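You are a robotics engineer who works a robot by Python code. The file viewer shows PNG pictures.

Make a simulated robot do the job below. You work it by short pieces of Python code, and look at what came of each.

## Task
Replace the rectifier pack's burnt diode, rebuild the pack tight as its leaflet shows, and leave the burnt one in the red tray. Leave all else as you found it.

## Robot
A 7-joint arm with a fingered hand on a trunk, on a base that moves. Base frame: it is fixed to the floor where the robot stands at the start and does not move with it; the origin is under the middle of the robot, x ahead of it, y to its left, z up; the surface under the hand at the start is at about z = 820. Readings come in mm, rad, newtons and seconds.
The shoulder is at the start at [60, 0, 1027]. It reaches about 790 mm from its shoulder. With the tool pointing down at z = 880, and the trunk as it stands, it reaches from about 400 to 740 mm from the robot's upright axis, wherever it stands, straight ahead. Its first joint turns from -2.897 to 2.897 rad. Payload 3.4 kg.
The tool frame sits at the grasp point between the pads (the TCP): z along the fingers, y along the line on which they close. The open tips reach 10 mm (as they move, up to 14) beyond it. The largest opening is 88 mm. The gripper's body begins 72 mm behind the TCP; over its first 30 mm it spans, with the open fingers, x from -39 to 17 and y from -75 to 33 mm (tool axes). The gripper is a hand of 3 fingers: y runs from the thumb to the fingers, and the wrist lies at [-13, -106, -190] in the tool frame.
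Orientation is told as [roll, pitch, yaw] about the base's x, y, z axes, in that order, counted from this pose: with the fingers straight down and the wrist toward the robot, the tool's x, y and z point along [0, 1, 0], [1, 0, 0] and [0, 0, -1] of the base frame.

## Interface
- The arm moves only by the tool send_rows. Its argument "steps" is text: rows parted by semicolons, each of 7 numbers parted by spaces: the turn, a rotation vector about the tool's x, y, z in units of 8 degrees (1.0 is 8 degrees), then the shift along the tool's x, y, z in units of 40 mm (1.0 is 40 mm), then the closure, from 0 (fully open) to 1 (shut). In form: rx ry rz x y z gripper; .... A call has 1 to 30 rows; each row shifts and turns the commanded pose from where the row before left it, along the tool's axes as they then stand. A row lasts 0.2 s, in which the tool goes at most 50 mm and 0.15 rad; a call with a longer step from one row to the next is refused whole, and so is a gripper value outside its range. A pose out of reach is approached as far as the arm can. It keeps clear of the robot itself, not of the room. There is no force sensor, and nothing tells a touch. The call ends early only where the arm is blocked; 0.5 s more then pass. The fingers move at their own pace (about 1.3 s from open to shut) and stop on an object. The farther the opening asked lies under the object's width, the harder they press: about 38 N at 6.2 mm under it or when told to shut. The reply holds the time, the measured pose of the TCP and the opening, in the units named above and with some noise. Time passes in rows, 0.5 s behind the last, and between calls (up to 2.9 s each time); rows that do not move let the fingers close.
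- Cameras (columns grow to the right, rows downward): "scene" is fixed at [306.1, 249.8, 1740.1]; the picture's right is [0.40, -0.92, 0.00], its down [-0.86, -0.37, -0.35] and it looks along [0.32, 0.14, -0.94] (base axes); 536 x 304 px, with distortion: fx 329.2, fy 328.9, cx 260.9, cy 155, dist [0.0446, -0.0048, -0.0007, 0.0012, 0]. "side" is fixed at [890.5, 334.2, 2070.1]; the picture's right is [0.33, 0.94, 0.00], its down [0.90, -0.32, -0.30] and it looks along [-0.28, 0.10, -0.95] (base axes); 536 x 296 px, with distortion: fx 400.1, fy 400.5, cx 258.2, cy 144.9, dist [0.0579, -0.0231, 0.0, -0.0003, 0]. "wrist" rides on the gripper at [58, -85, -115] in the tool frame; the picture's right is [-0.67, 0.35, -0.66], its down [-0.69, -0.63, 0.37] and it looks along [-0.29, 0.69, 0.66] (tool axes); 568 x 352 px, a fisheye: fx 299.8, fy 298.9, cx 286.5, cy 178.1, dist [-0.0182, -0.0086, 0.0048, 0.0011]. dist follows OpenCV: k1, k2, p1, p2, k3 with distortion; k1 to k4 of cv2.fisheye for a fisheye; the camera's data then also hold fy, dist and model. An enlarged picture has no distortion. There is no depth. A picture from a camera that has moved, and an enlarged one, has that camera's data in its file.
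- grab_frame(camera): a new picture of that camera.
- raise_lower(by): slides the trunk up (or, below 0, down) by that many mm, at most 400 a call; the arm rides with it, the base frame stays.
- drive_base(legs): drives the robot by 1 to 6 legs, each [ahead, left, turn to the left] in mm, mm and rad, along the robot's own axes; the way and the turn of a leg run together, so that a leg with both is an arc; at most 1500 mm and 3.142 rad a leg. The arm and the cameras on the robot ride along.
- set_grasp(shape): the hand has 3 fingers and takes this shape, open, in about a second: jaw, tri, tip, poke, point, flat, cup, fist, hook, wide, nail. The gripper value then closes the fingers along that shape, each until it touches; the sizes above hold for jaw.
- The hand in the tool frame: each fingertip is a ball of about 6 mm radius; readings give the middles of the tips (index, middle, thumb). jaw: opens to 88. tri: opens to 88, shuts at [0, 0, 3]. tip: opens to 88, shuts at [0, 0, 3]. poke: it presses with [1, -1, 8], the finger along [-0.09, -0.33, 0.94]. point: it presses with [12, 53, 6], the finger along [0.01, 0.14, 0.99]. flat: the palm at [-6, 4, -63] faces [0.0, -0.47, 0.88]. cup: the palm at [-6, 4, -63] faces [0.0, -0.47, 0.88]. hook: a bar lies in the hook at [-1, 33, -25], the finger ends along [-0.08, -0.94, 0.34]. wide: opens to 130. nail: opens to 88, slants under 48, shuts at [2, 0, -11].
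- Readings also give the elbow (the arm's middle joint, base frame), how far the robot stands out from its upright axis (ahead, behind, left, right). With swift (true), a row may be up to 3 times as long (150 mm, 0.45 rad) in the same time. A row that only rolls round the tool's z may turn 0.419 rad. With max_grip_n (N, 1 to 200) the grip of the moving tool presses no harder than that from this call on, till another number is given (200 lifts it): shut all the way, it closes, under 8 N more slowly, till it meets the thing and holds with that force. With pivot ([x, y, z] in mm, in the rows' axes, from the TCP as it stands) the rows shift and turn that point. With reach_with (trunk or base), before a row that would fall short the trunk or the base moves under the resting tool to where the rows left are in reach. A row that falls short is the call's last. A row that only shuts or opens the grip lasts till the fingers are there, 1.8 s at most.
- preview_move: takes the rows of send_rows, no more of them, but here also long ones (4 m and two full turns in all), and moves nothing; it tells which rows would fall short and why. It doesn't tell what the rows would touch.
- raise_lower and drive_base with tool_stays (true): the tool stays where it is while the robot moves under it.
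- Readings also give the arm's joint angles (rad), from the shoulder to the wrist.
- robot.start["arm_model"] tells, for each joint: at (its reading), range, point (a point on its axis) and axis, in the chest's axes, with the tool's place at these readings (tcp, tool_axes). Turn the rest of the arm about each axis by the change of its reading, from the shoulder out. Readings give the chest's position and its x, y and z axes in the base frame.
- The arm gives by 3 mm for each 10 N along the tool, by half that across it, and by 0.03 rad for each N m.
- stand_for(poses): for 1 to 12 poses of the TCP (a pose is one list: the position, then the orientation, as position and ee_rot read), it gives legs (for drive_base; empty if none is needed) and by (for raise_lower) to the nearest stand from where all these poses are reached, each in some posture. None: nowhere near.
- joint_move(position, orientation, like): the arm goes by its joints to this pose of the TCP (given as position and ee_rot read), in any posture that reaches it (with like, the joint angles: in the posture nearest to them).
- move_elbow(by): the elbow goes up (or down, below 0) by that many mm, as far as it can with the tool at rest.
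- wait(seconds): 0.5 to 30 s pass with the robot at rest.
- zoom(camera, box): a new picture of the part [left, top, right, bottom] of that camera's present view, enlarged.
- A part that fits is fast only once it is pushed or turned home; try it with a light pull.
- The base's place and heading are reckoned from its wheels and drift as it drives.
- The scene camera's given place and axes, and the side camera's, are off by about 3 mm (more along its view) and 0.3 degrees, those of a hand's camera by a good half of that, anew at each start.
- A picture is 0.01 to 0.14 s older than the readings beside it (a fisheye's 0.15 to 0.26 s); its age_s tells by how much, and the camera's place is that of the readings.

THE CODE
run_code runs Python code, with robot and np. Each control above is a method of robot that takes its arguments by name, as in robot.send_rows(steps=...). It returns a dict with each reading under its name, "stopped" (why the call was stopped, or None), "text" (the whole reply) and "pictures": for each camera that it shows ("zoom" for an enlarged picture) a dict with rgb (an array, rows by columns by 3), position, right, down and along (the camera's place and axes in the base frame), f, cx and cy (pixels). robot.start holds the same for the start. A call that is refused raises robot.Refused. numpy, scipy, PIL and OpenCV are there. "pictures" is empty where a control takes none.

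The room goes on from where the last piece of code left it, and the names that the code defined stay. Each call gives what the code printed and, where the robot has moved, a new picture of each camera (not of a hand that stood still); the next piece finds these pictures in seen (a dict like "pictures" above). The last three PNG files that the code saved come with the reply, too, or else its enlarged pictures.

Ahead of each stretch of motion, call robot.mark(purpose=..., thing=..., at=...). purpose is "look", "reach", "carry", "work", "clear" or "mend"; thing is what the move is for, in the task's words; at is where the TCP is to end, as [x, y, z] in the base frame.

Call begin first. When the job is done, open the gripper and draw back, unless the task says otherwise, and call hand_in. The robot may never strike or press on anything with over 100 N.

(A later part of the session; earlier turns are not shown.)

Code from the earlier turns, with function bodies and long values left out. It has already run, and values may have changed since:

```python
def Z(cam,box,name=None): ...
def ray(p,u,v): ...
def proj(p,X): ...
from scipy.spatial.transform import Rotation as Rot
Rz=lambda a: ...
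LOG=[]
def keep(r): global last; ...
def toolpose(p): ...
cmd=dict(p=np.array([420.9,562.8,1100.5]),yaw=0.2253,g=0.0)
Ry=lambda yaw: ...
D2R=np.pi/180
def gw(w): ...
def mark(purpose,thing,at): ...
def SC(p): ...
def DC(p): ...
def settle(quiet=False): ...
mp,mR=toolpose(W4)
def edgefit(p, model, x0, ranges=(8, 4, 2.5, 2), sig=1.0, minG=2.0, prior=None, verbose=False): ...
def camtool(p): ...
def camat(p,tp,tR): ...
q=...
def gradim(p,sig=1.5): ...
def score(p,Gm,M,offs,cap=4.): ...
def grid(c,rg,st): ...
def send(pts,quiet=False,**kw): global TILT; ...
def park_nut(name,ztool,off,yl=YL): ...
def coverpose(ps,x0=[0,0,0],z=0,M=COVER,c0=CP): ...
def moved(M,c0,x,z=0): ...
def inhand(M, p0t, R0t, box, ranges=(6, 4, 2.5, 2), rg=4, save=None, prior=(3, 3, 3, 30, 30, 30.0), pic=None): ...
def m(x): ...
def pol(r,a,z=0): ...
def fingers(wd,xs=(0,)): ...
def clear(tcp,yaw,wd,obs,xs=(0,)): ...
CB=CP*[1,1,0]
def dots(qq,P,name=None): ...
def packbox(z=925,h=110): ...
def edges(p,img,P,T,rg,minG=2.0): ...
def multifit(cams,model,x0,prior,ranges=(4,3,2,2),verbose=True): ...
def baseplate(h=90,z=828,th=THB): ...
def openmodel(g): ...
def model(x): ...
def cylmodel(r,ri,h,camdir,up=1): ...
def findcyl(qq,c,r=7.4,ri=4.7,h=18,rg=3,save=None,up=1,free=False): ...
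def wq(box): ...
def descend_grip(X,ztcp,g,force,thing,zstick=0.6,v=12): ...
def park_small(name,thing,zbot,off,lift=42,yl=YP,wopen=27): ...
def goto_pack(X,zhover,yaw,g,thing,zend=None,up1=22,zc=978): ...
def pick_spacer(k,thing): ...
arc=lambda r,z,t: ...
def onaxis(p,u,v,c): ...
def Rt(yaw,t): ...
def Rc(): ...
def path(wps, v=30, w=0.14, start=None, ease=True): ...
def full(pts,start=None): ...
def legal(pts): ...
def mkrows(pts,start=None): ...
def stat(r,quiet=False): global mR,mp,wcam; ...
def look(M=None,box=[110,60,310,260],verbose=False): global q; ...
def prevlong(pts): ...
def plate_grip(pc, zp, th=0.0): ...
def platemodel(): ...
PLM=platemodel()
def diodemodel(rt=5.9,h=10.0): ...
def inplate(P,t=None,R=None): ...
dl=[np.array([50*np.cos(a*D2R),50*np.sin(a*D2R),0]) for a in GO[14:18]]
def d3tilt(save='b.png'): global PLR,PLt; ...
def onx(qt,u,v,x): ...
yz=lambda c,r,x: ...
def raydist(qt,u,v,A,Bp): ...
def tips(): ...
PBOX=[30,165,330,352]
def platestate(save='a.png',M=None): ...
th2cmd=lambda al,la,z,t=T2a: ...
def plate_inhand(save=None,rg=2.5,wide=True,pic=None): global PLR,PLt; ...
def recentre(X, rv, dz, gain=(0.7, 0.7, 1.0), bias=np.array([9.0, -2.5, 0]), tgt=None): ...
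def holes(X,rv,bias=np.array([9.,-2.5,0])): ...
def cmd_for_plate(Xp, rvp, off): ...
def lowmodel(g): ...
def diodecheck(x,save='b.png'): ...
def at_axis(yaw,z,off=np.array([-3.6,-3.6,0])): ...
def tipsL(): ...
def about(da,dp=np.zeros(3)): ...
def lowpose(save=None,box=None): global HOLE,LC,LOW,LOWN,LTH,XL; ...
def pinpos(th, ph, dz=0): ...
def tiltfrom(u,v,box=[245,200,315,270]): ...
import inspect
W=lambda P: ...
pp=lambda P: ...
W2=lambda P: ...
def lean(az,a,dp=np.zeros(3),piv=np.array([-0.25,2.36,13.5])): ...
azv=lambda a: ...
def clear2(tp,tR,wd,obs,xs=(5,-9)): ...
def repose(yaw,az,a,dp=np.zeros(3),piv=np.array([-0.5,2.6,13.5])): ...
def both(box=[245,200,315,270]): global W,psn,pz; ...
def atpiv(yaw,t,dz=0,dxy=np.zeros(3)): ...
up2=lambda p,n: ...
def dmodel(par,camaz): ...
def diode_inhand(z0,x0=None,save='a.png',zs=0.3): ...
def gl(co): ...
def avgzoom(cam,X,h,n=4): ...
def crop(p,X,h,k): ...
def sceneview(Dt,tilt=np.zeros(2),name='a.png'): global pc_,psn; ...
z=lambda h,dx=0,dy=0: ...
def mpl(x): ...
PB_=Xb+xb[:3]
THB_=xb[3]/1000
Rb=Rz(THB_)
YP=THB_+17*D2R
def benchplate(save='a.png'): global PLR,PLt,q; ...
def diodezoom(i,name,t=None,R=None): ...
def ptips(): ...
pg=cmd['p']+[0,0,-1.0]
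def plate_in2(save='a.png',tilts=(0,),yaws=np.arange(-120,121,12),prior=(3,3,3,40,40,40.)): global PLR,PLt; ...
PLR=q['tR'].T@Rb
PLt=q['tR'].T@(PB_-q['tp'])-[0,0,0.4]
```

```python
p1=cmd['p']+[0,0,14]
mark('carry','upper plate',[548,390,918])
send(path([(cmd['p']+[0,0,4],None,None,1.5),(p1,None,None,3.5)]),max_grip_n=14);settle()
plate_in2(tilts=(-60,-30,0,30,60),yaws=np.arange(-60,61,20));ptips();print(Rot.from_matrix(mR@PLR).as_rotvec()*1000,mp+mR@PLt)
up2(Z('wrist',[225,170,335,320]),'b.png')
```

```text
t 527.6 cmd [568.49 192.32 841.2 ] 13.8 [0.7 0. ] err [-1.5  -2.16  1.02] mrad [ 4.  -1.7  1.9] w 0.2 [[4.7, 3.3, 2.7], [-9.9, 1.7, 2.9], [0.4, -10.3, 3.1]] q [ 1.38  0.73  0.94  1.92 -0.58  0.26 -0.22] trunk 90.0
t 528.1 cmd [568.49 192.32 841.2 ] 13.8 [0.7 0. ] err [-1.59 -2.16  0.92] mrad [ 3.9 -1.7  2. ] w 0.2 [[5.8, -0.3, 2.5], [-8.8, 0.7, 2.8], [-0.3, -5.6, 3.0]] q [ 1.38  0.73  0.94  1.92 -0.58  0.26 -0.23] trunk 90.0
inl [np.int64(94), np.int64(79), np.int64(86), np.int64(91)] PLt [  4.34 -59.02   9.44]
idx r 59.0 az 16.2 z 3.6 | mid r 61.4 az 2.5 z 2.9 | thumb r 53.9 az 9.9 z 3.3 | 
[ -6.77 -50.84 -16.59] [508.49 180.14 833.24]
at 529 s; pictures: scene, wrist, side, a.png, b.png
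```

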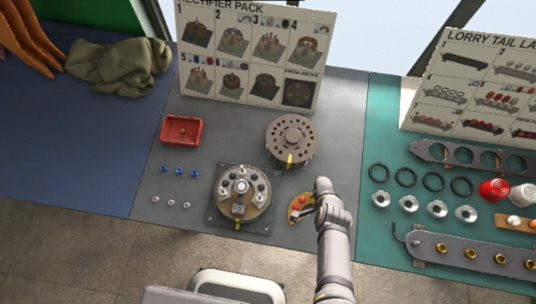

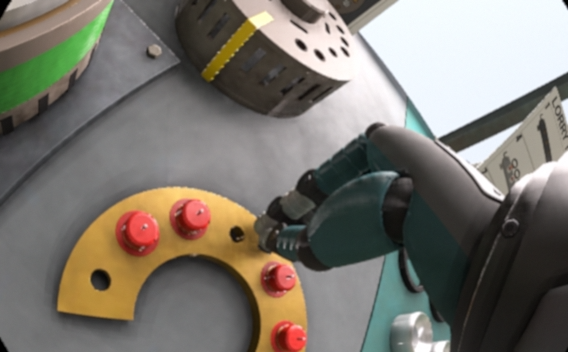

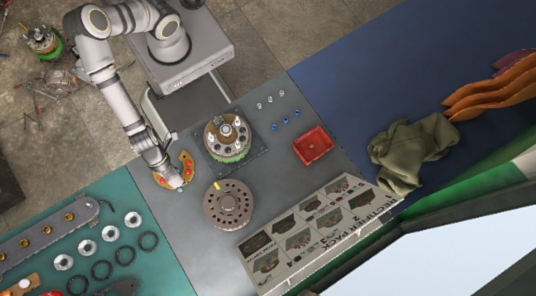

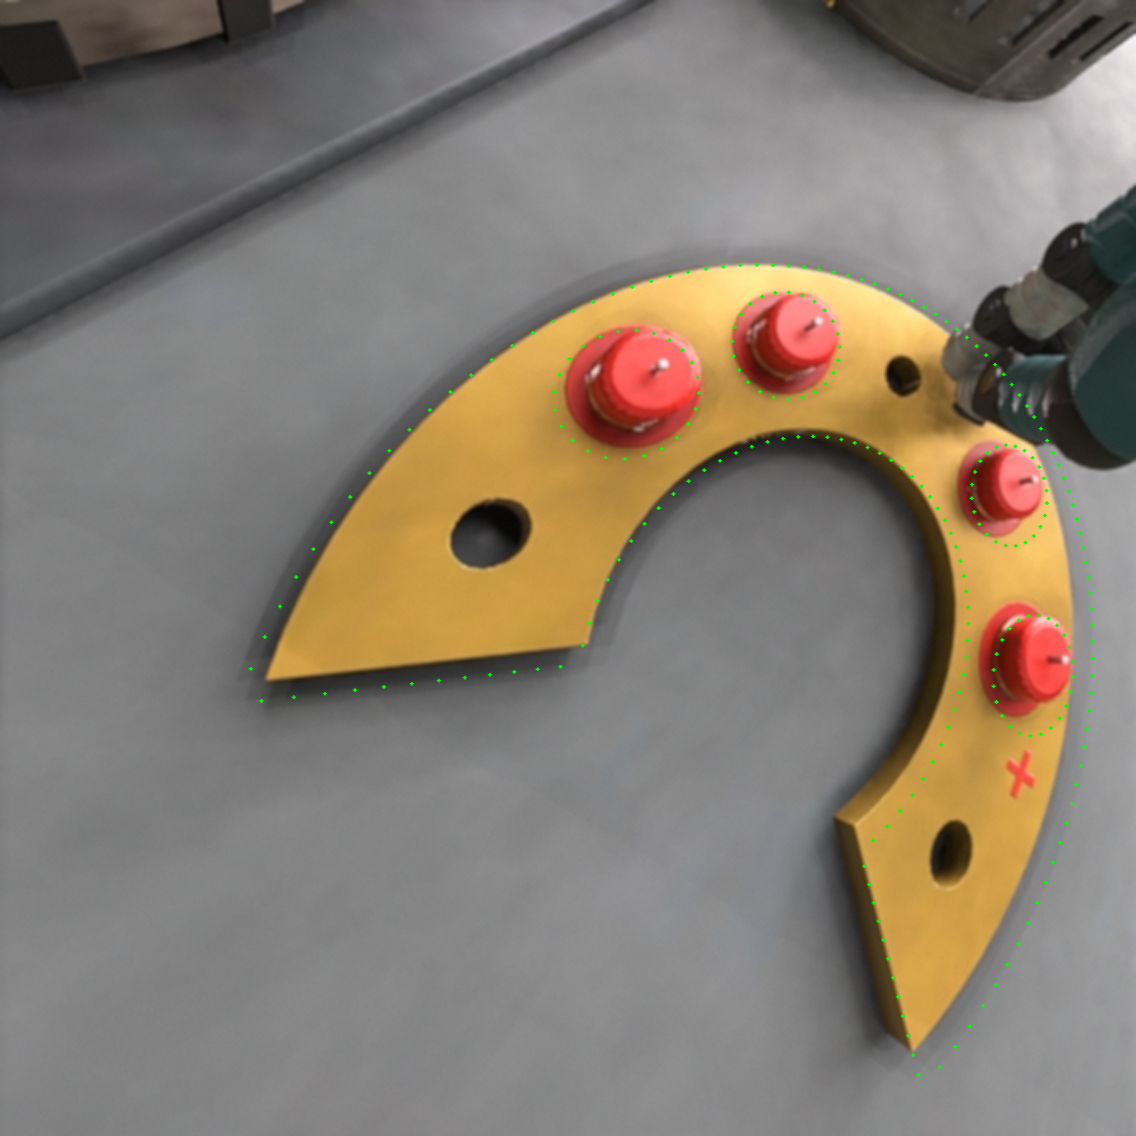

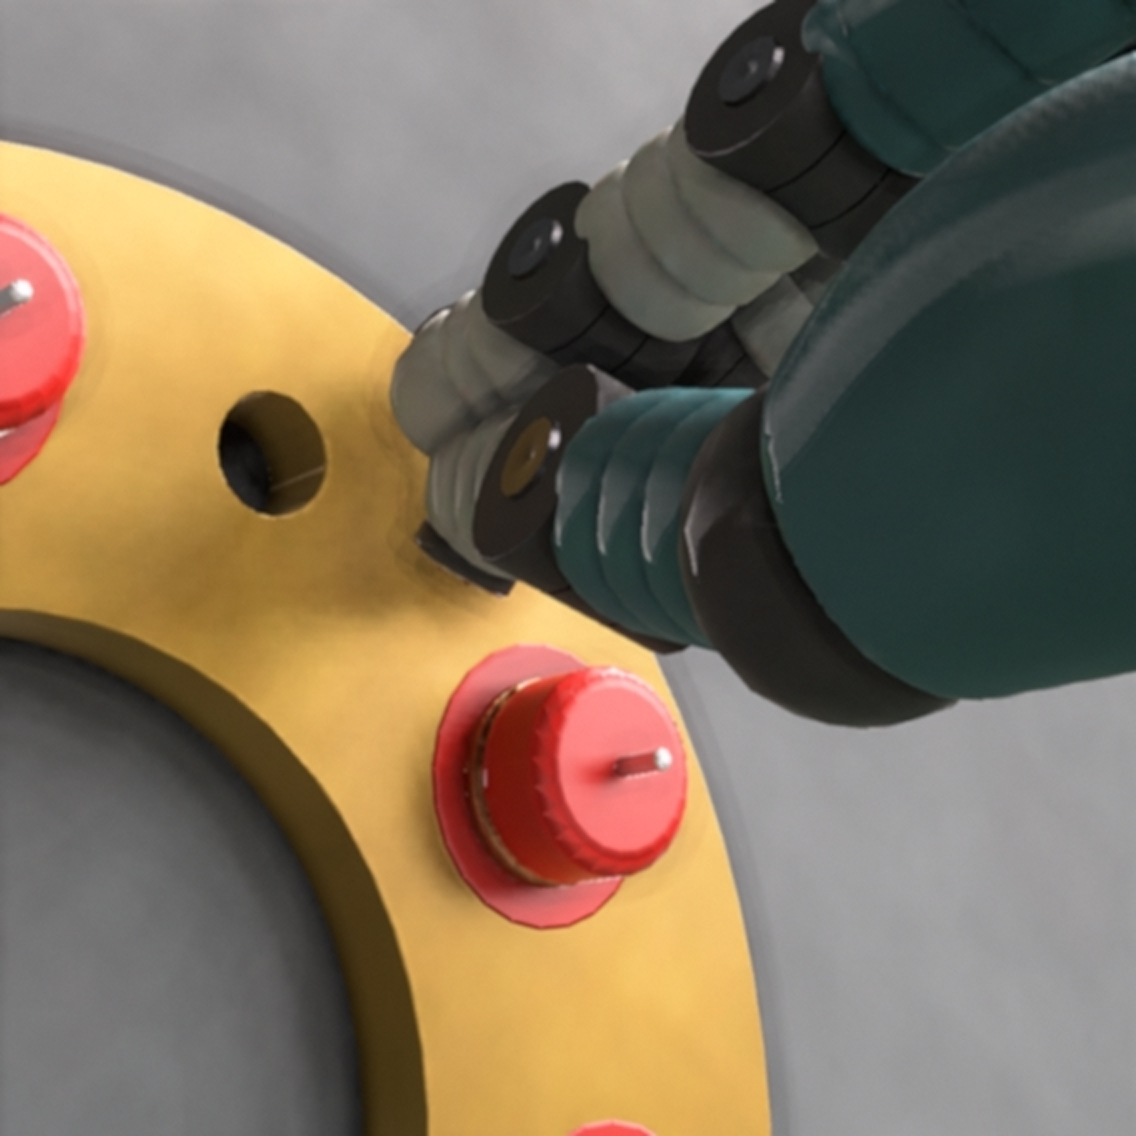

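```python
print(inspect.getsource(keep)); print(len(LOG),LOG[-1].keys())
for i,e in enumerate(LOG):
    if 'cmd' in e and 'mp' in e and 300<e.get('t',0)<400:
        c_=e['cmd'];print(i,e['t'],c_['p'].round(1),round(c_['yaw']/D2R,1),np.round(c_.get('t',0)/D2R,1),round(c_['g'],2),(e['mp']-c_['p']).round(1),np.round(Rot.from_matrix(e['mR']@Rt(c_['yaw'],c_.get('t',[0,0])).T).as_rotvec()*1000),e.get('width'),e.get('fingertips'))
```

```text
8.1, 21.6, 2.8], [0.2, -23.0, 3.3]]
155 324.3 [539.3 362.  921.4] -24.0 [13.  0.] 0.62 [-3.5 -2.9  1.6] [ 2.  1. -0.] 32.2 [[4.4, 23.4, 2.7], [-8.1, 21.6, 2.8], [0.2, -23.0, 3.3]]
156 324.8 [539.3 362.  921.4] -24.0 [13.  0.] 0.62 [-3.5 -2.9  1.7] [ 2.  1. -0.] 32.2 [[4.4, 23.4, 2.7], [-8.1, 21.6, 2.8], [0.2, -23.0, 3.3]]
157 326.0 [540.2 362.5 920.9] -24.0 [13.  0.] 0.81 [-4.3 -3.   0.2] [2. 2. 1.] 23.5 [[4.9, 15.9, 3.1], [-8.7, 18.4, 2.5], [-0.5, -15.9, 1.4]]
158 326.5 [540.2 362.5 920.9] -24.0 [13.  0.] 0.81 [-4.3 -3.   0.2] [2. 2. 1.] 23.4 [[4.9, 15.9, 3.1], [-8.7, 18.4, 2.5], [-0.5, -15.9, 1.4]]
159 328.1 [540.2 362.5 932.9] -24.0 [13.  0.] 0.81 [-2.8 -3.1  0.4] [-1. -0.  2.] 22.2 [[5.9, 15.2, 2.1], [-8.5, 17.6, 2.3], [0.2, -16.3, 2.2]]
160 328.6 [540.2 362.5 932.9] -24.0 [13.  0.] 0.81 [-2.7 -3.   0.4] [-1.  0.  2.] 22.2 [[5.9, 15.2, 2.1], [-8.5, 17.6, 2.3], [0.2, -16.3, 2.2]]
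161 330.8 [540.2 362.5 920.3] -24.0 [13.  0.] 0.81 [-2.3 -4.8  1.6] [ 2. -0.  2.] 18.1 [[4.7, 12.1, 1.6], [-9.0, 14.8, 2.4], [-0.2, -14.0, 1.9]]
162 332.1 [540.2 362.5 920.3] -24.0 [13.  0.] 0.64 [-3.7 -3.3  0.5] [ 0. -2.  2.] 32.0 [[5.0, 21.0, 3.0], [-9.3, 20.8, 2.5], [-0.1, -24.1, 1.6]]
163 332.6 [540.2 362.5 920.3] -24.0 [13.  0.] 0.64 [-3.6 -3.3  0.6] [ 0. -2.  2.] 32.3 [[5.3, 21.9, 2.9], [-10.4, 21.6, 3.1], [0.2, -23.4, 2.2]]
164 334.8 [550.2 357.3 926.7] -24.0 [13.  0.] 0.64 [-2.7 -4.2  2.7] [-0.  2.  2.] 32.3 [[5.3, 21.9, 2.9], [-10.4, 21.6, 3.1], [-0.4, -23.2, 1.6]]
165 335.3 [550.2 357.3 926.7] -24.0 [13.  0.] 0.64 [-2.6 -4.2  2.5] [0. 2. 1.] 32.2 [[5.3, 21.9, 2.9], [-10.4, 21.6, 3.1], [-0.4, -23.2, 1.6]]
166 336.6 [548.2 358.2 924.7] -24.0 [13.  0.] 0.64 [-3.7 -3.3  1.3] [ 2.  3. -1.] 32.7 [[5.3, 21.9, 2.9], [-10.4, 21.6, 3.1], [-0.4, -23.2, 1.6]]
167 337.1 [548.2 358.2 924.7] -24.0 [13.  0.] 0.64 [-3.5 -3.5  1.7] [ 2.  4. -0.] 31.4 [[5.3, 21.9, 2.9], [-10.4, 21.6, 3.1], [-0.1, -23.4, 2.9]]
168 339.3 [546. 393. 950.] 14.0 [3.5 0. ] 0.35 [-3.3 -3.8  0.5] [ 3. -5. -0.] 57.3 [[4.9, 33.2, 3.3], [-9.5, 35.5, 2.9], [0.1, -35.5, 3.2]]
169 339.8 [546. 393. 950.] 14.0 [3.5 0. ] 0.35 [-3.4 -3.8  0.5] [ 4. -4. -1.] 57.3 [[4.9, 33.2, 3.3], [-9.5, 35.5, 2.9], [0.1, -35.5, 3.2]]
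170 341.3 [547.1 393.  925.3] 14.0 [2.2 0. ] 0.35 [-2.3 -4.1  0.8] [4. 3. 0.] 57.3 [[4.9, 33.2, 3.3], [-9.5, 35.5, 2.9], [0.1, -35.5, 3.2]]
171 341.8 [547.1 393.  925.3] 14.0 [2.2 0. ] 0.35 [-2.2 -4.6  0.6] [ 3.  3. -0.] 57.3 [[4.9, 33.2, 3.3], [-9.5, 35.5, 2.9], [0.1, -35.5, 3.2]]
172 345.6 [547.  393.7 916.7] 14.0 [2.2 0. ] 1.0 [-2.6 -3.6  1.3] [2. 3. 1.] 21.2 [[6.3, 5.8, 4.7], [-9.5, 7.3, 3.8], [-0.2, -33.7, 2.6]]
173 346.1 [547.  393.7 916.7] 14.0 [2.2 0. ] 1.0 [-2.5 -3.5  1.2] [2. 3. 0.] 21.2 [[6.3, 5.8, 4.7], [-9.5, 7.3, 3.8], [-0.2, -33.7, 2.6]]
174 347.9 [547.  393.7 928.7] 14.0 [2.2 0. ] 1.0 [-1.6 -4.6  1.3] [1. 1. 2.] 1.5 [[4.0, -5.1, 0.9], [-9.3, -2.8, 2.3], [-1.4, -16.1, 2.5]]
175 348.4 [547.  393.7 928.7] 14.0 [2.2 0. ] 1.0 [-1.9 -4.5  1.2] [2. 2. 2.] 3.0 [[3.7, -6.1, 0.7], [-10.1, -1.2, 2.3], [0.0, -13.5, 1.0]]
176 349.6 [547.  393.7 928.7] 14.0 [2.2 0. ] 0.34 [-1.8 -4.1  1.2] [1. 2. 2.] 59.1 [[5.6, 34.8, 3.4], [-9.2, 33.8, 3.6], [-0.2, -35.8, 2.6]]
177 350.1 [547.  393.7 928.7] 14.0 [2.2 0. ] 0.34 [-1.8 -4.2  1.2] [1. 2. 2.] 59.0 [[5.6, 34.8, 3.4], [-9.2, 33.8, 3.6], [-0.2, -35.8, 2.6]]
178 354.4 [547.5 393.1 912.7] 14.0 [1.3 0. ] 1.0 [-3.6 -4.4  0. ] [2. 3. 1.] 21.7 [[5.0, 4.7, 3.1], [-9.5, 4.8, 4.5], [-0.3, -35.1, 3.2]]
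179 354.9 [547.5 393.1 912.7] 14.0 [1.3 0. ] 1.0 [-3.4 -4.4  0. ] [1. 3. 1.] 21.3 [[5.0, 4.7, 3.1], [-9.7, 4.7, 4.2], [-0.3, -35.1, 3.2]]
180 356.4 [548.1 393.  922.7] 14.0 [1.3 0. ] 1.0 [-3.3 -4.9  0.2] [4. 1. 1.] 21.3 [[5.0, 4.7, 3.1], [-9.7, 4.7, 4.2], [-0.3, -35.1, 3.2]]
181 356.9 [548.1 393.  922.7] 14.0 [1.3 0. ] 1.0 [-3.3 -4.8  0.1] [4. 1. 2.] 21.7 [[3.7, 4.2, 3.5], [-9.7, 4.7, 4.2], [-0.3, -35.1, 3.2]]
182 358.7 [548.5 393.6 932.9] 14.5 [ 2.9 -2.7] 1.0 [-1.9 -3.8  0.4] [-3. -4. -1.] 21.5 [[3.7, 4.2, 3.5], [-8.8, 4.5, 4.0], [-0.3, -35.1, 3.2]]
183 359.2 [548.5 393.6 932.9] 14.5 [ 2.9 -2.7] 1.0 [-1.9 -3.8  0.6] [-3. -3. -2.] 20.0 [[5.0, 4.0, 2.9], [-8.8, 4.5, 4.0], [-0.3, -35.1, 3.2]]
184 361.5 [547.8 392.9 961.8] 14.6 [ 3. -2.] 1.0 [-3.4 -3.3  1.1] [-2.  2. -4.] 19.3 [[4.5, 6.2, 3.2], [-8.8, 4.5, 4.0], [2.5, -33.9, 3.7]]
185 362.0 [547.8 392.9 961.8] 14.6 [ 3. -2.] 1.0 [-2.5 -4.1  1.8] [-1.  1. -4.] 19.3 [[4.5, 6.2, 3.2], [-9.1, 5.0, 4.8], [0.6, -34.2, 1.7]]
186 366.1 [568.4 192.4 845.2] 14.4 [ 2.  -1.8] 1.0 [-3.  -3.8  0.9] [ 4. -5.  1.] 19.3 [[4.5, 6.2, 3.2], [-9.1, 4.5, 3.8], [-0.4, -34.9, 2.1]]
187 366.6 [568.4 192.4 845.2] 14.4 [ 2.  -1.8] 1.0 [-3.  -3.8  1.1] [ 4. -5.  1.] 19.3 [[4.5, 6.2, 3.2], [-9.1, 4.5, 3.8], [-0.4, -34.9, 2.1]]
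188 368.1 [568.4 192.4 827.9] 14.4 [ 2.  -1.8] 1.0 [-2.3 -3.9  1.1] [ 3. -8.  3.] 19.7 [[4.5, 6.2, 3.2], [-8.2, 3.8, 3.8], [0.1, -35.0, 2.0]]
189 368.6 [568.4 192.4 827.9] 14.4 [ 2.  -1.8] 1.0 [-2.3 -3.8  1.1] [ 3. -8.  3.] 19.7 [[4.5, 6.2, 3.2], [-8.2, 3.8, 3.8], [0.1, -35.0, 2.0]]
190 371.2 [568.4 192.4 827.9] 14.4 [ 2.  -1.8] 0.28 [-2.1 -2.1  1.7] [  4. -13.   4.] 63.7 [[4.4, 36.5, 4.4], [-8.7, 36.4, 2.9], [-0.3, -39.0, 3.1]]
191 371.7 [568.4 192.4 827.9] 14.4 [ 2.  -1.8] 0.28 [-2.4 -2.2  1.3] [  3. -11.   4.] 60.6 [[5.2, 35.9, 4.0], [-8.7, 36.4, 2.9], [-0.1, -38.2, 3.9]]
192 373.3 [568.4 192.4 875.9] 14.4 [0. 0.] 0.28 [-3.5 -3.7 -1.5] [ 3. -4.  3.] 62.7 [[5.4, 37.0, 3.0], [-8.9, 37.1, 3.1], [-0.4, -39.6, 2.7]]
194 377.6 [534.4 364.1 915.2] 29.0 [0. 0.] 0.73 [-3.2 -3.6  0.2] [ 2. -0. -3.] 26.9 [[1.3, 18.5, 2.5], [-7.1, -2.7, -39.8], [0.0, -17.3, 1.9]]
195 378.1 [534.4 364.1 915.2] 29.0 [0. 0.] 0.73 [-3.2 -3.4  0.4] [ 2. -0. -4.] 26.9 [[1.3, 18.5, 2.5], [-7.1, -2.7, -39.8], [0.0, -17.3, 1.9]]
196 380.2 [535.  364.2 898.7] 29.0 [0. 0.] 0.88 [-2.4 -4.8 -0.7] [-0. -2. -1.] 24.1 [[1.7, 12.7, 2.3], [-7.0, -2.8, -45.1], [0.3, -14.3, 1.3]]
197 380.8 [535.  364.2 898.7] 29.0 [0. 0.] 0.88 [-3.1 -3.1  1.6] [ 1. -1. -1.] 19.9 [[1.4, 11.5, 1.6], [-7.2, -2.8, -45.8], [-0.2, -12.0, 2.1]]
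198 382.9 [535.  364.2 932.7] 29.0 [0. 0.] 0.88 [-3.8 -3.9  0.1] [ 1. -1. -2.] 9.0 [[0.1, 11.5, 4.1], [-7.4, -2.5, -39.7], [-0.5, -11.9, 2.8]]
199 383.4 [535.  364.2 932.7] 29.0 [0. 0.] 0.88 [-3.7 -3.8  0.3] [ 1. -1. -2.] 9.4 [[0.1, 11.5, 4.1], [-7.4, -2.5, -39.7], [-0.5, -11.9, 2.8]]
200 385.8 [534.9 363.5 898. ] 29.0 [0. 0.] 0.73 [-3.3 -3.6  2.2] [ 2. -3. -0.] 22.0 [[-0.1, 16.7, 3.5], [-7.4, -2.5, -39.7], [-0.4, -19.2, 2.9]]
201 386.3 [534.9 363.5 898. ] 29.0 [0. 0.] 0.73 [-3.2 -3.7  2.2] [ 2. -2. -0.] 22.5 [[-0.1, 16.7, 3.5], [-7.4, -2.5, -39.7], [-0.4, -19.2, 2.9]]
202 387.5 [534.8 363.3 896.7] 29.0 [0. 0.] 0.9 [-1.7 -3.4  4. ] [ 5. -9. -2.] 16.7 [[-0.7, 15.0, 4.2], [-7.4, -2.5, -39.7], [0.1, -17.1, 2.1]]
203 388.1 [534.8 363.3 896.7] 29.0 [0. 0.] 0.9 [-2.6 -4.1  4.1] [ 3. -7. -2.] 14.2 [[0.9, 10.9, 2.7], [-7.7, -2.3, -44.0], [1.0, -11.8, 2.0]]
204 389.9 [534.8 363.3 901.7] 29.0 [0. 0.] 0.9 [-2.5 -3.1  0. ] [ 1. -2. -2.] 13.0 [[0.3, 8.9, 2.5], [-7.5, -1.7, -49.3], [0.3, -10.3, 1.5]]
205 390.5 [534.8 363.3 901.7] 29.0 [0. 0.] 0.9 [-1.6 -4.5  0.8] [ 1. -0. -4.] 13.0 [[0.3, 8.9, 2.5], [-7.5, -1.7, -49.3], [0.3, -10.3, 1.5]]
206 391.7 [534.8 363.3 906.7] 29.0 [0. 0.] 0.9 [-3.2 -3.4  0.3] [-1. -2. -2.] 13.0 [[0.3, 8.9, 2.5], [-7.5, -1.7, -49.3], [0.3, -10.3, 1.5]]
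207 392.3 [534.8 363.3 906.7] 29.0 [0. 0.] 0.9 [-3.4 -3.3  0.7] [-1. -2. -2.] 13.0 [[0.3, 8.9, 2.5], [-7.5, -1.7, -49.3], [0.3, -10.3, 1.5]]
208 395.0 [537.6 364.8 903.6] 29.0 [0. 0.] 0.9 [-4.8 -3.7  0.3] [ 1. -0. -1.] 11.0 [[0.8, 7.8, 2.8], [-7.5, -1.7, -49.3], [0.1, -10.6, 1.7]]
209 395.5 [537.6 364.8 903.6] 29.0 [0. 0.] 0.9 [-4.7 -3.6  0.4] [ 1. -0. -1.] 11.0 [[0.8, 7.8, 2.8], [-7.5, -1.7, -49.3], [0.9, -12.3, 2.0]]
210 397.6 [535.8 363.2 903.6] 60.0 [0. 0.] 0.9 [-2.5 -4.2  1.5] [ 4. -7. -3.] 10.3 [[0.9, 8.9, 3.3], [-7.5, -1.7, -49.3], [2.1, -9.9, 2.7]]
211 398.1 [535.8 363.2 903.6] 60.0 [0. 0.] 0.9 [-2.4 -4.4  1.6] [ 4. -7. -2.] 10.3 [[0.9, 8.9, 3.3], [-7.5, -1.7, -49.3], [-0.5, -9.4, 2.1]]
at 529 s; pictures: none, as the robot has not moved
```

```python
def findplate(save='a.png',rg=10,yaws=np.arange(-120,121,12),box=None):
    # plate lying flat on the bench, seen from the wrist camera at the read pose
    global PB_,THB_,Rb
    pw=Z('wrist',box or PBOX);tp,tR=toolpose(pw);qq=camat(pw,tp,tR);Gm=gradim(pw,2.5);offs=grid([0,0,0],rg,0.7);cand=[]
    for c_ in yaws:
        R=Rz(THB_+c_/1000);s=score(qq,Gm,(PLM[0]@R.T+PB_,PLM[1]@R.T),offs,cap=3);cand.append((s.max(),offs[s.argmax()],c_))
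    _,o,c_=max(cand,key=lambda c:c[0]);PB_=PB_+o;THB_=THB_+c_/1000;Rb=Rz(THB_);print(PB_,THB_)
findplate()
cs=SC(avgzoom('scene',PB_,26));cd=DC(avgzoom('side',PB_,26))
def fixedplate():
    global PB_,THB_,Rb,cs,cd
    cs=SC(avgzoom('scene',PB_,26));cd=DC(avgzoom('side',PB_,26))
    def mpl(x):
        R=Rz(THB_+x[2]/1000);m=(PLM[0]@R.T+PB_+[x[0],x[1],0],PLM[1]@R.T);return [m,m]
    x=multifit([cs,cd],mpl,np.zeros(3),np.array([3,3,40.]),ranges=(5,4,3,2,2));PB_=PB_+[x[0],x[1],0];THB_+=x[2]/1000;Rb=Rz(THB_);print(PB_,THB_)
fixedplate();dots(cs,PLM[0]@Rb.T+PB_,'c.png')
benchplate();diodezoom(2,'b.png')
```

```text
[511.52 180.82 828.27] -0.019078798370535735
multifit [-1.53 -0.96  5.75] [(173, 260), (176, 260)] med 0.29
[509.99 179.87 828.27] -0.01333076636867798
true-cmd [-2.69 -2.66  0.42] read-cmd [-1.6  -2.16  0.91] mrad [-3.97  3.31  7.51] n 221 centre in tool [  4.32 -56.29  14.24]
279.45867216874734 278.34164164645324
at 529 s; pictures: c.png, a.png, b.png
```

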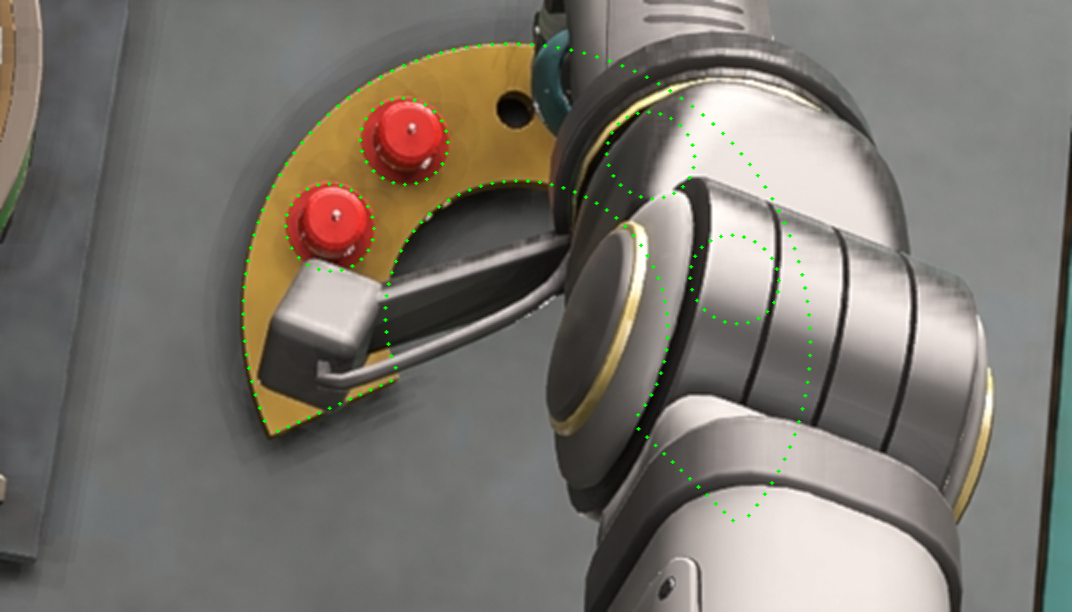

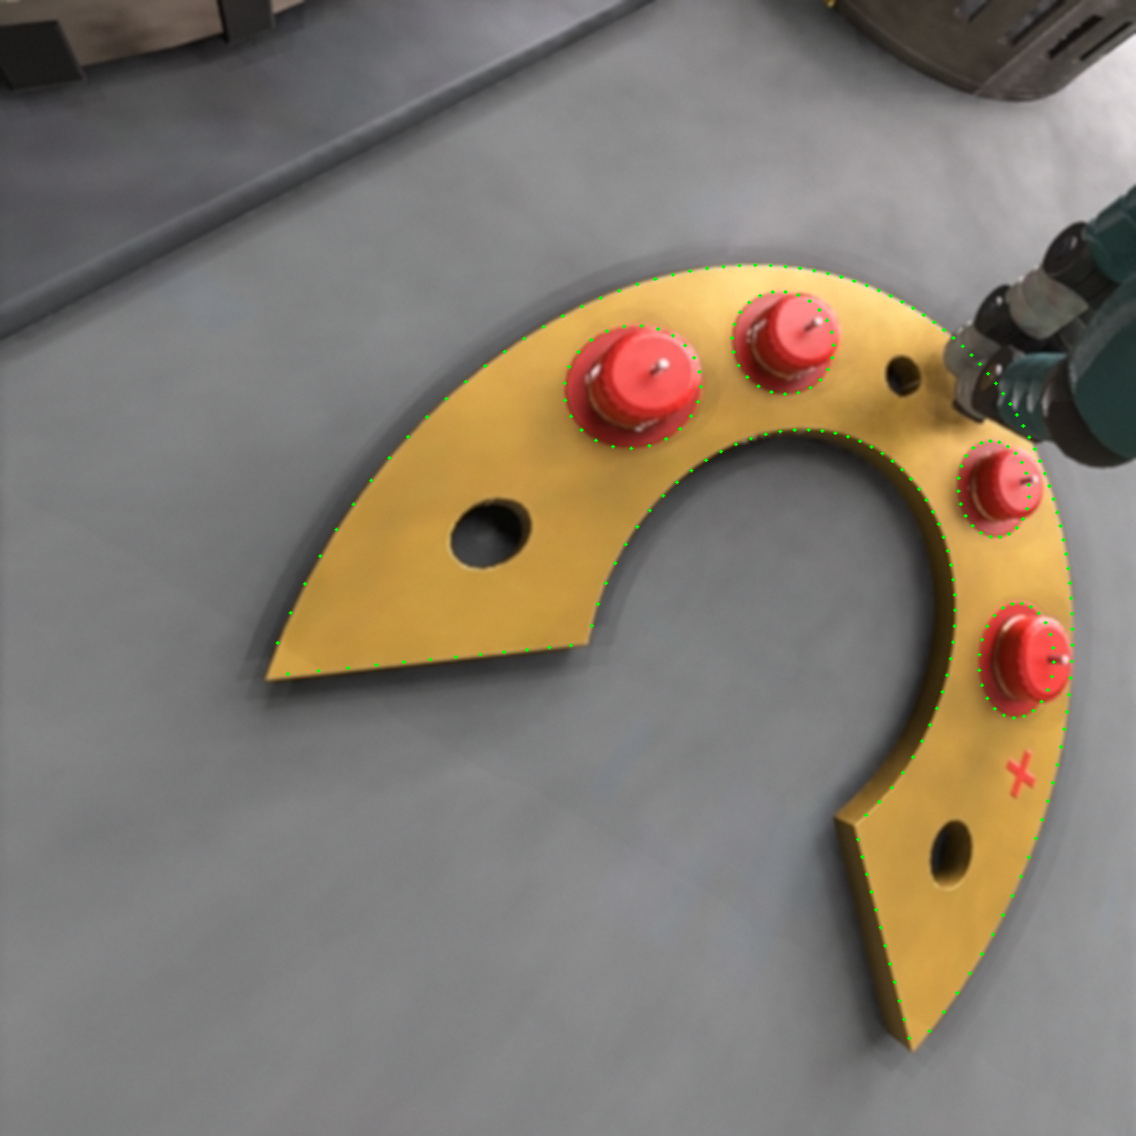

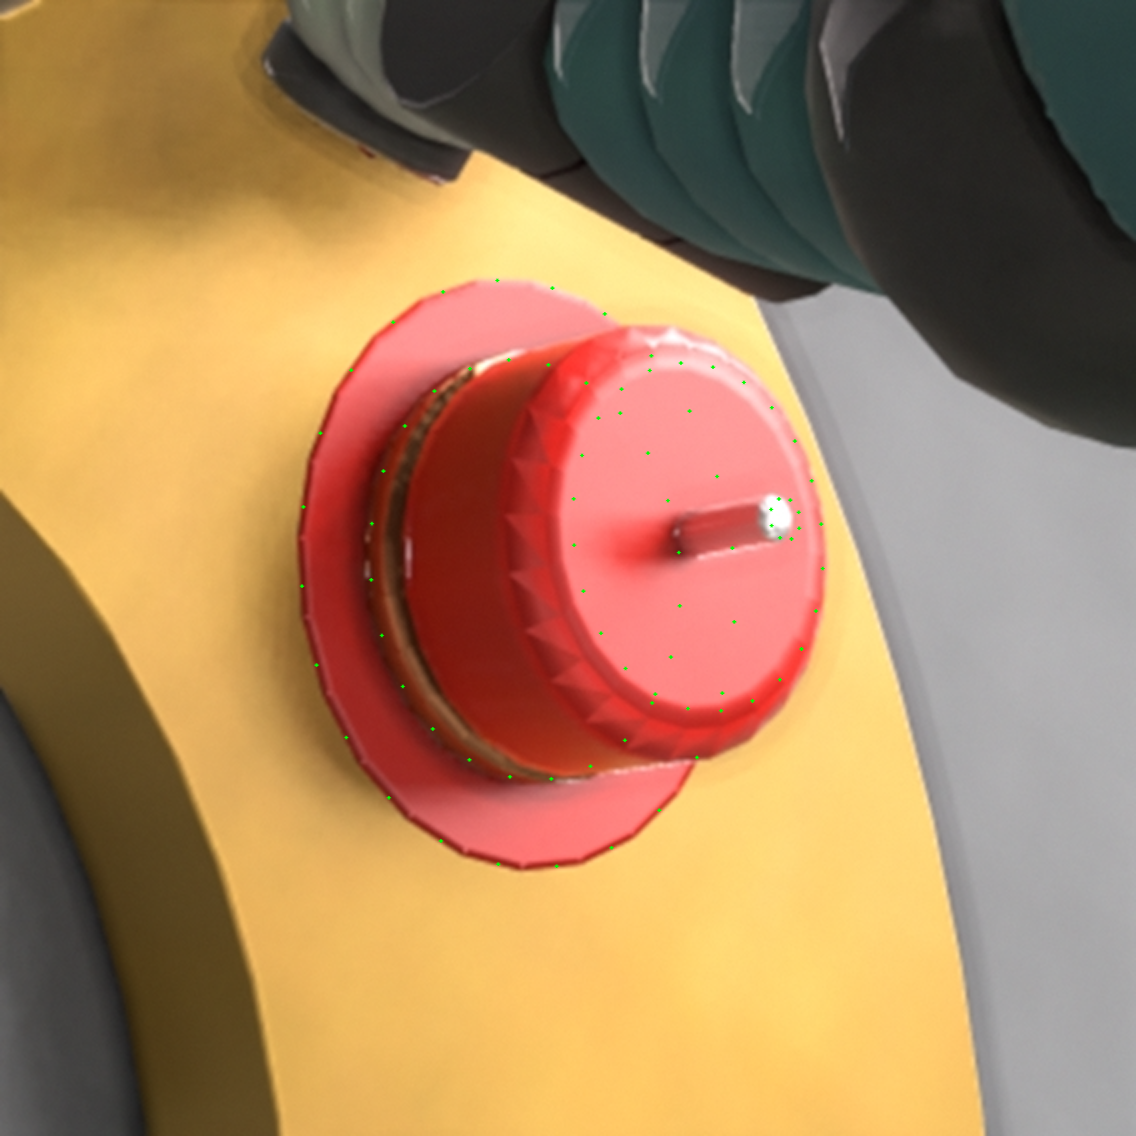

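```python
def widegrip(Pc,th,flip):
    R=Rz(th);Df,Dt_=(dl[0],dl[3]) if not flip else (dl[3],dl[0])
    Df=Pc+R@Df;Dt_=Pc+R@Dt_;d=Df-Dt_;yw=np.arctan2(d[1],d[0])+2.0/95
    return (Df+Dt_)/2+Ry(yw)@np.array([1.0,-1.1,0]),yw
for flip in (0,1):
    tb_,yw=widegrip(PB_*[1,1,0],THB_,flip);tq,yq=widegrip(CB,0,flip)
    wps=[(cmd['p']+[-5,0,25],None,None,14),(tb_+[10,5,895],(yw+YP)/2,None,25),(tb_+[3,3,880],yw,None,20),(tb_+[3,3,835],None,None,20)]
    pts=path(wps);print(flip,tb_,yw/D2R,len(pts),prevlong(pts))
    wps+= [(tb_+[3,3,900],None,None,30),(tb_+[3,40,985],None,None,40),(tq+[3,3,985],yq,None,40),(tq+[3,3,920],None,None,30)]
    pts=full(path(wps));k=int(np.ceil(len(pts)/29));rows,c_=mkrows(pts[k-1::k]+[pts[-1]]);r=robot.preview_move(steps='; '.join(rows));print(r['text'][:600])
print(robot.start['arm_model'])
```

```text
0 [524.53 182.83   0.  ] 107.05539788293619 17 every row is in reach
every row is in reach
fingertips at the last pose, as now bent (base frame): [[493.0, 377.0, 918.0], [506.0, 381.0, 918.0], [500.0, 374.0, 919.0]]
1 [525.8  185.52   0.  ] -72.94460211706382 16 every row is in reach
every row is in reach
fingertips at the last pose, as now bent (base frame): [[504.0, 381.0, 917.0], [491.0, 376.0, 917.0], [497.0, 384.0, 918.0]]
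{'at': [-0.56182, -0.12252, 0.0459, 1.79856, -0.42726, 0.95731, 0.7662], 'range': [[-2.86234, 2.86234], [-1.46608, 2.05949], [-2.56563, 2.56563], [0.03491, 2.56563], [-2.86234, 2.86234], [-2.00713, 2.00713], [-3.00197, 3.00197]], 'point': [[60.5, -0.7, -153.2], [60.6, -0.8, 0.3], [52.5, -5.9, 77.9], [61.7, 1.5, 262.9], [145.8, 60.0, 286.5], [318.3, 179.8, 264.3], [360.4, 179.8, 208.4]], 'axis': [[-0.0006, 0.0008, -1.0], [-0.5327, 0.8463, 0.001], [-0.1029, -0.0659, 0.9925], [-0.5706, 0.8212, -0.0046], [0.8169, 0.567, -0.1052], [-0.554, 0.7209, -0.4163], [0.6013, 0.0007, -0.799]], 'slides': [False, False, False, False, False, False, False], 'tcp': [424.1, 192.6, 74.4], 'tool_axes': [[0.0, 1.0, 0.0008], [1.0, 0.0, -0.0007], [-0.0007, 0.0008, -1.0]]}
at 529 s; pictures: scene, wrist, side
```

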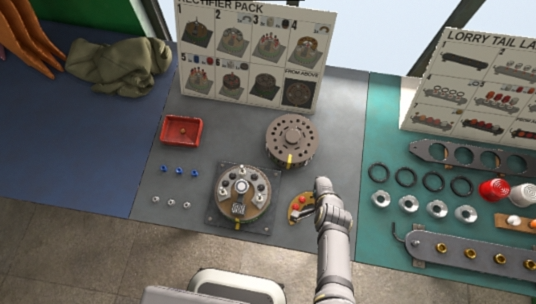

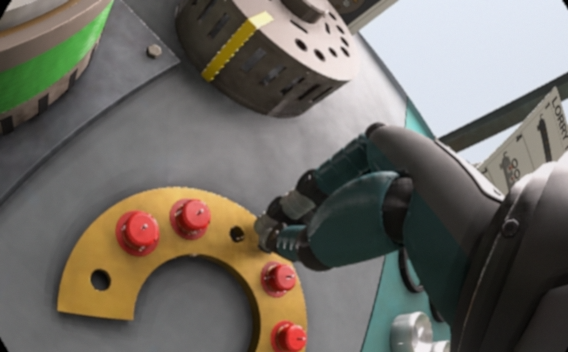

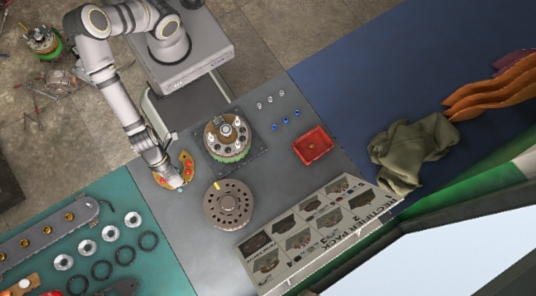

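```python
tb_,YW=widegrip(PB_*[1,1,0],THB_,0)
wps=[(cmd['p']+[-5,0,25],None,None,14),(tb_+[12,5,885],(YW+YP)/2,None,25,[0,0]),(tb_+[3,3,868],YW,None,20)]
mark('mend','upper plate',tb_+[3,3,834])
send(path(wps,w=0.13),max_grip_n=5)
r=keep(robot.set_grasp(shape='wide'));cmd['g']=0.0;stat(r)
WB=[0,60,400,352]
PBOX0=PBOX;PBOX=WB
benchplate()
```

```text
t 532.8 cmd [527.53 185.83 868.  ] 107.1 [0. 0.] err [-2.62 -2.79  1.4 ] mrad [ 6.2  0.4 -3.5] w 0.2 [[3.9, 1.8, 3.0], [-8.8, 0.7, 2.8], [-0.3, -3.4, 2.3]] q [ 1.32  1.34  1.38  1.25 -0.65  1.59 -1.78] trunk 90.0
t 533.7 cmd [527.53 185.83 868.  ] 107.1 [0. 0.] err [-2.34 -2.9   1.33] mrad [ 5.6  0.9 -4.9] w 123.9 [[4.3, 69.2, -9.6], [-9.2, 68.0, -8.6], [-0.7, -67.1, -9.6]] q [ 1.32  1.34  1.38  1.25 -0.65  1.59 -1.78] trunk 90.0
true-cmd [-1.6  -2.94  0.64] read-cmd [-2.34 -2.9   1.33] mrad [6.75 2.02 0.47] n 212 centre in tool [16.13  1.51 40.38]
at 534 s; pictures: scene, wrist, side, a.png
```

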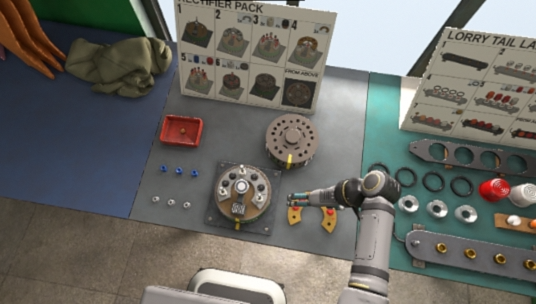

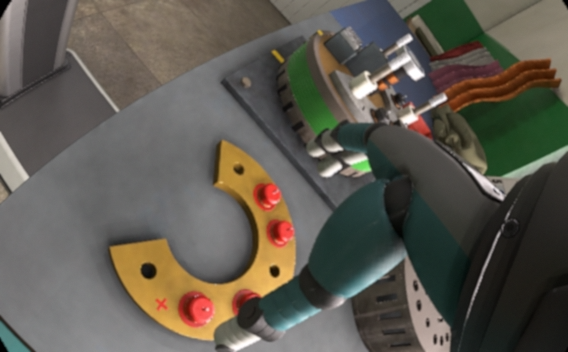

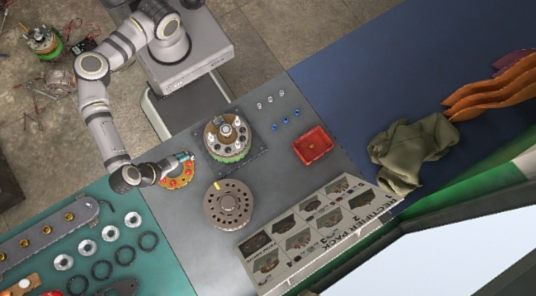

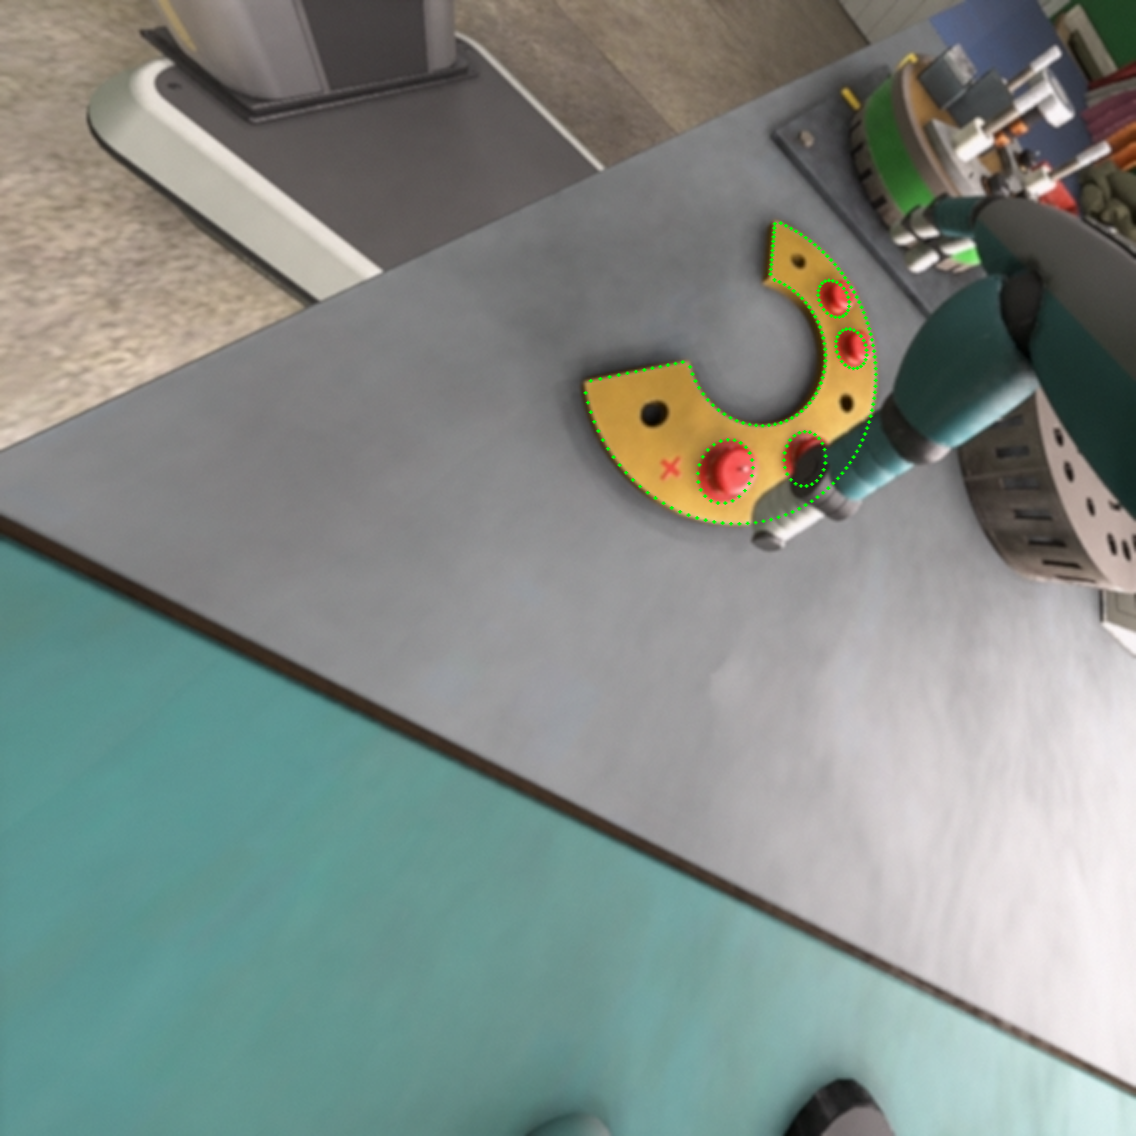

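```python
PBOX=[115,130,325,352]
def wtips():
    ft=np.array(last['fingertips'])
    for nm,P,i in zip(('idx','mid','thumb'),ft,(0,0,3)):
        X=PLR.T@(P-PLt)-dl[i];Xt=PLR@(X*[1,1,0]);print(nm,'d %.1f (x %.1f y %.1f) z %.1f'%(np.hypot(*X[:2]),Xt[0],Xt[1],X[2]),end=' | ')
    print()
gW=lambda w:float(np.clip(1-w/130.,0,1))
pg=tb_+[1.8,3.0,836.0]
send(path([(pg+[0,0,12],None,gW(115),10),(pg,None,None,5)]),max_grip_n=5);settle()
benchplate();wtips()
```

```text
t 535.6 cmd [526.33 185.83 836.  ] 107.1 [0. 0.] err [-2.56 -3.06  0.54] mrad [-0.4 -2.6  2.4] w 117.6 [[4.9, 61.4, -5.7], [-9.0, 61.3, -4.4], [0.0, -63.3, -6.8]] q [ 1.32  1.38  1.33  1.27 -0.68  1.54 -1.81] trunk 90.0
t 536.1 cmd [526.33 185.83 836.  ] 107.1 [0. 0.] err [-2.7  -3.31  0.2 ] mrad [ 0.1 -2.7  1.9] w 115.1 [[4.4, 63.4, -6.2], [-9.1, 62.9, -4.4], [0.3, -64.1, -7.1]] q [ 1.32  1.38  1.33  1.27 -0.68  1.54 -1.81] trunk 90.0
true-cmd [-2.11 -4.3   0.41] read-cmd [-2.7  -3.31  0.2 ] mrad [1.79 0.17 8.75] n 165 centre in tool [14.08  2.69  8.14]
idx d 15.6 (x 7.5 y 13.7) z 14.4 | mid d 14.5 (x -6.0 y 13.2) z 12.7 | thumb d 18.9 (x 0.6 y -18.9) z 15.1 |
at 536 s; pictures: scene, wrist, side, a.png
```

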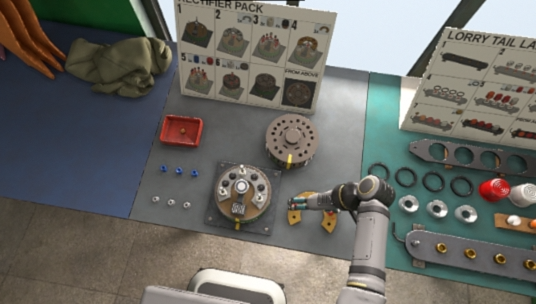

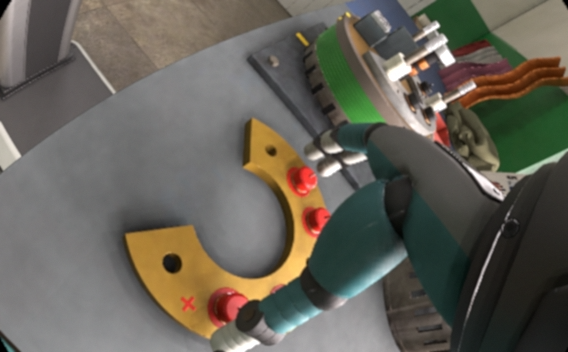

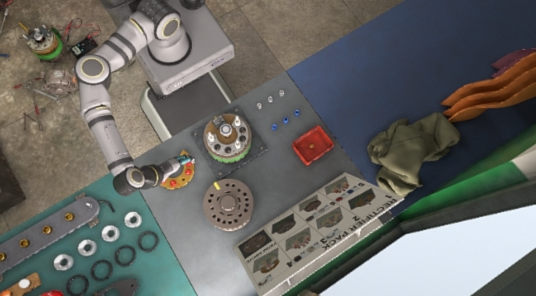

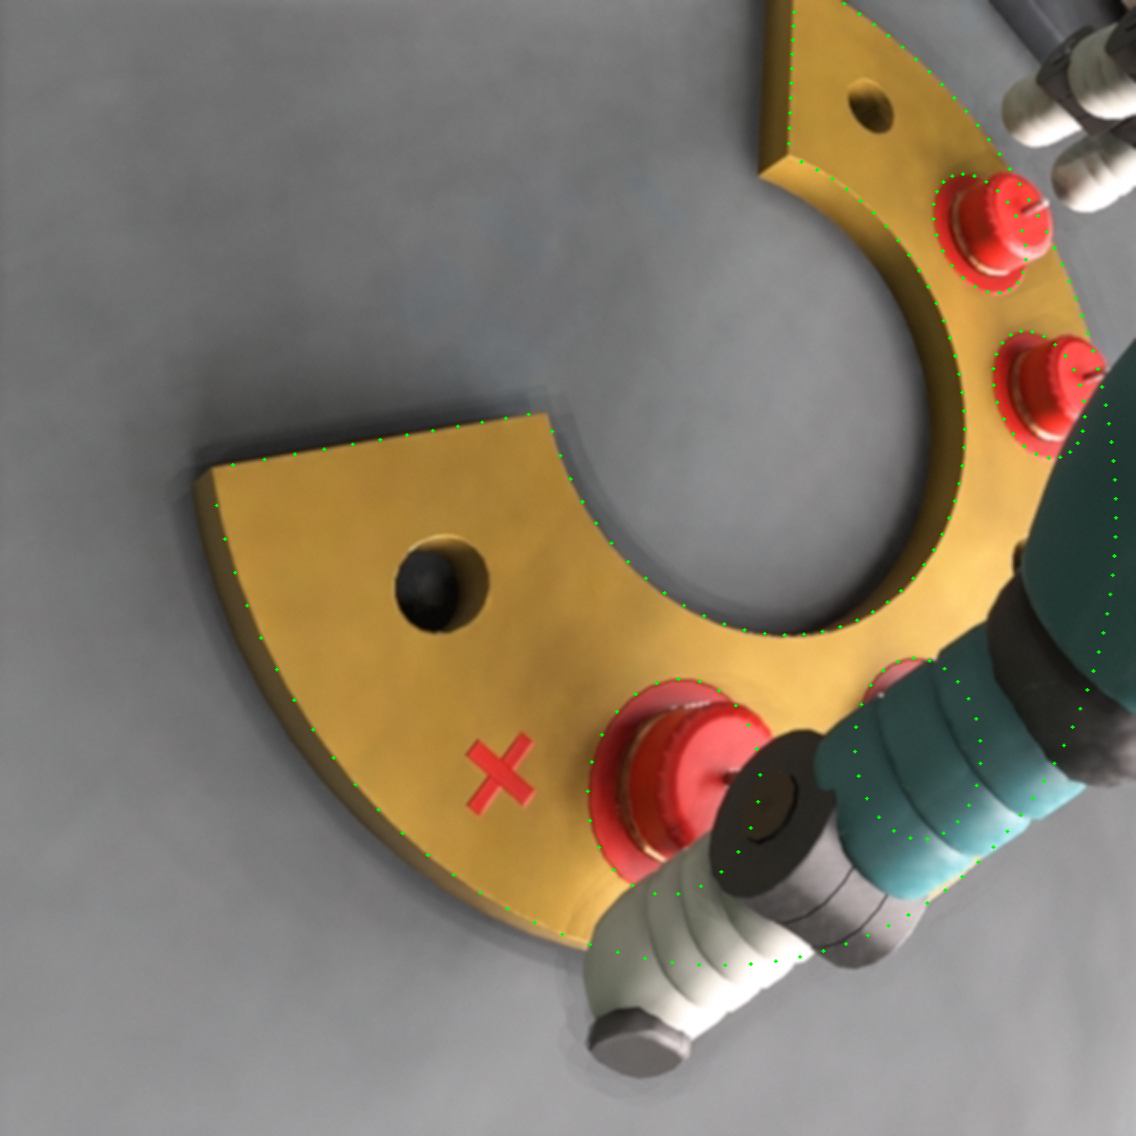

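```python
def onxp(qt,u,v,x):
    o,d=ray(qt,u,v);return o+d*(x-o[0])/d[0]
qt=camtool(q['pw'])
print('hub',onxp(qt,771/2,807/2,8.5),'tip',onxp(qt,655/2,965/2,0), 'ball proj',proj(qt,np.array([[0.3,-64.1,-7.1]]))*2)
pz=Z('wrist',[195,255,295,352]);up2(pz,'a.png')
pz2=Z('wrist',[275,105,385,215]);up2(pz2,'b.png')
up2(DC(avgzoom('side',np.array([525,183,850.]),26)),'c.png')
```

```text
hub [  8.5  -54.14 -27.58] tip [  0.   -62.91  -5.76] ball proj [[653.18 978.77]]
at 536 s; pictures: a.png, b.png, c.png
```

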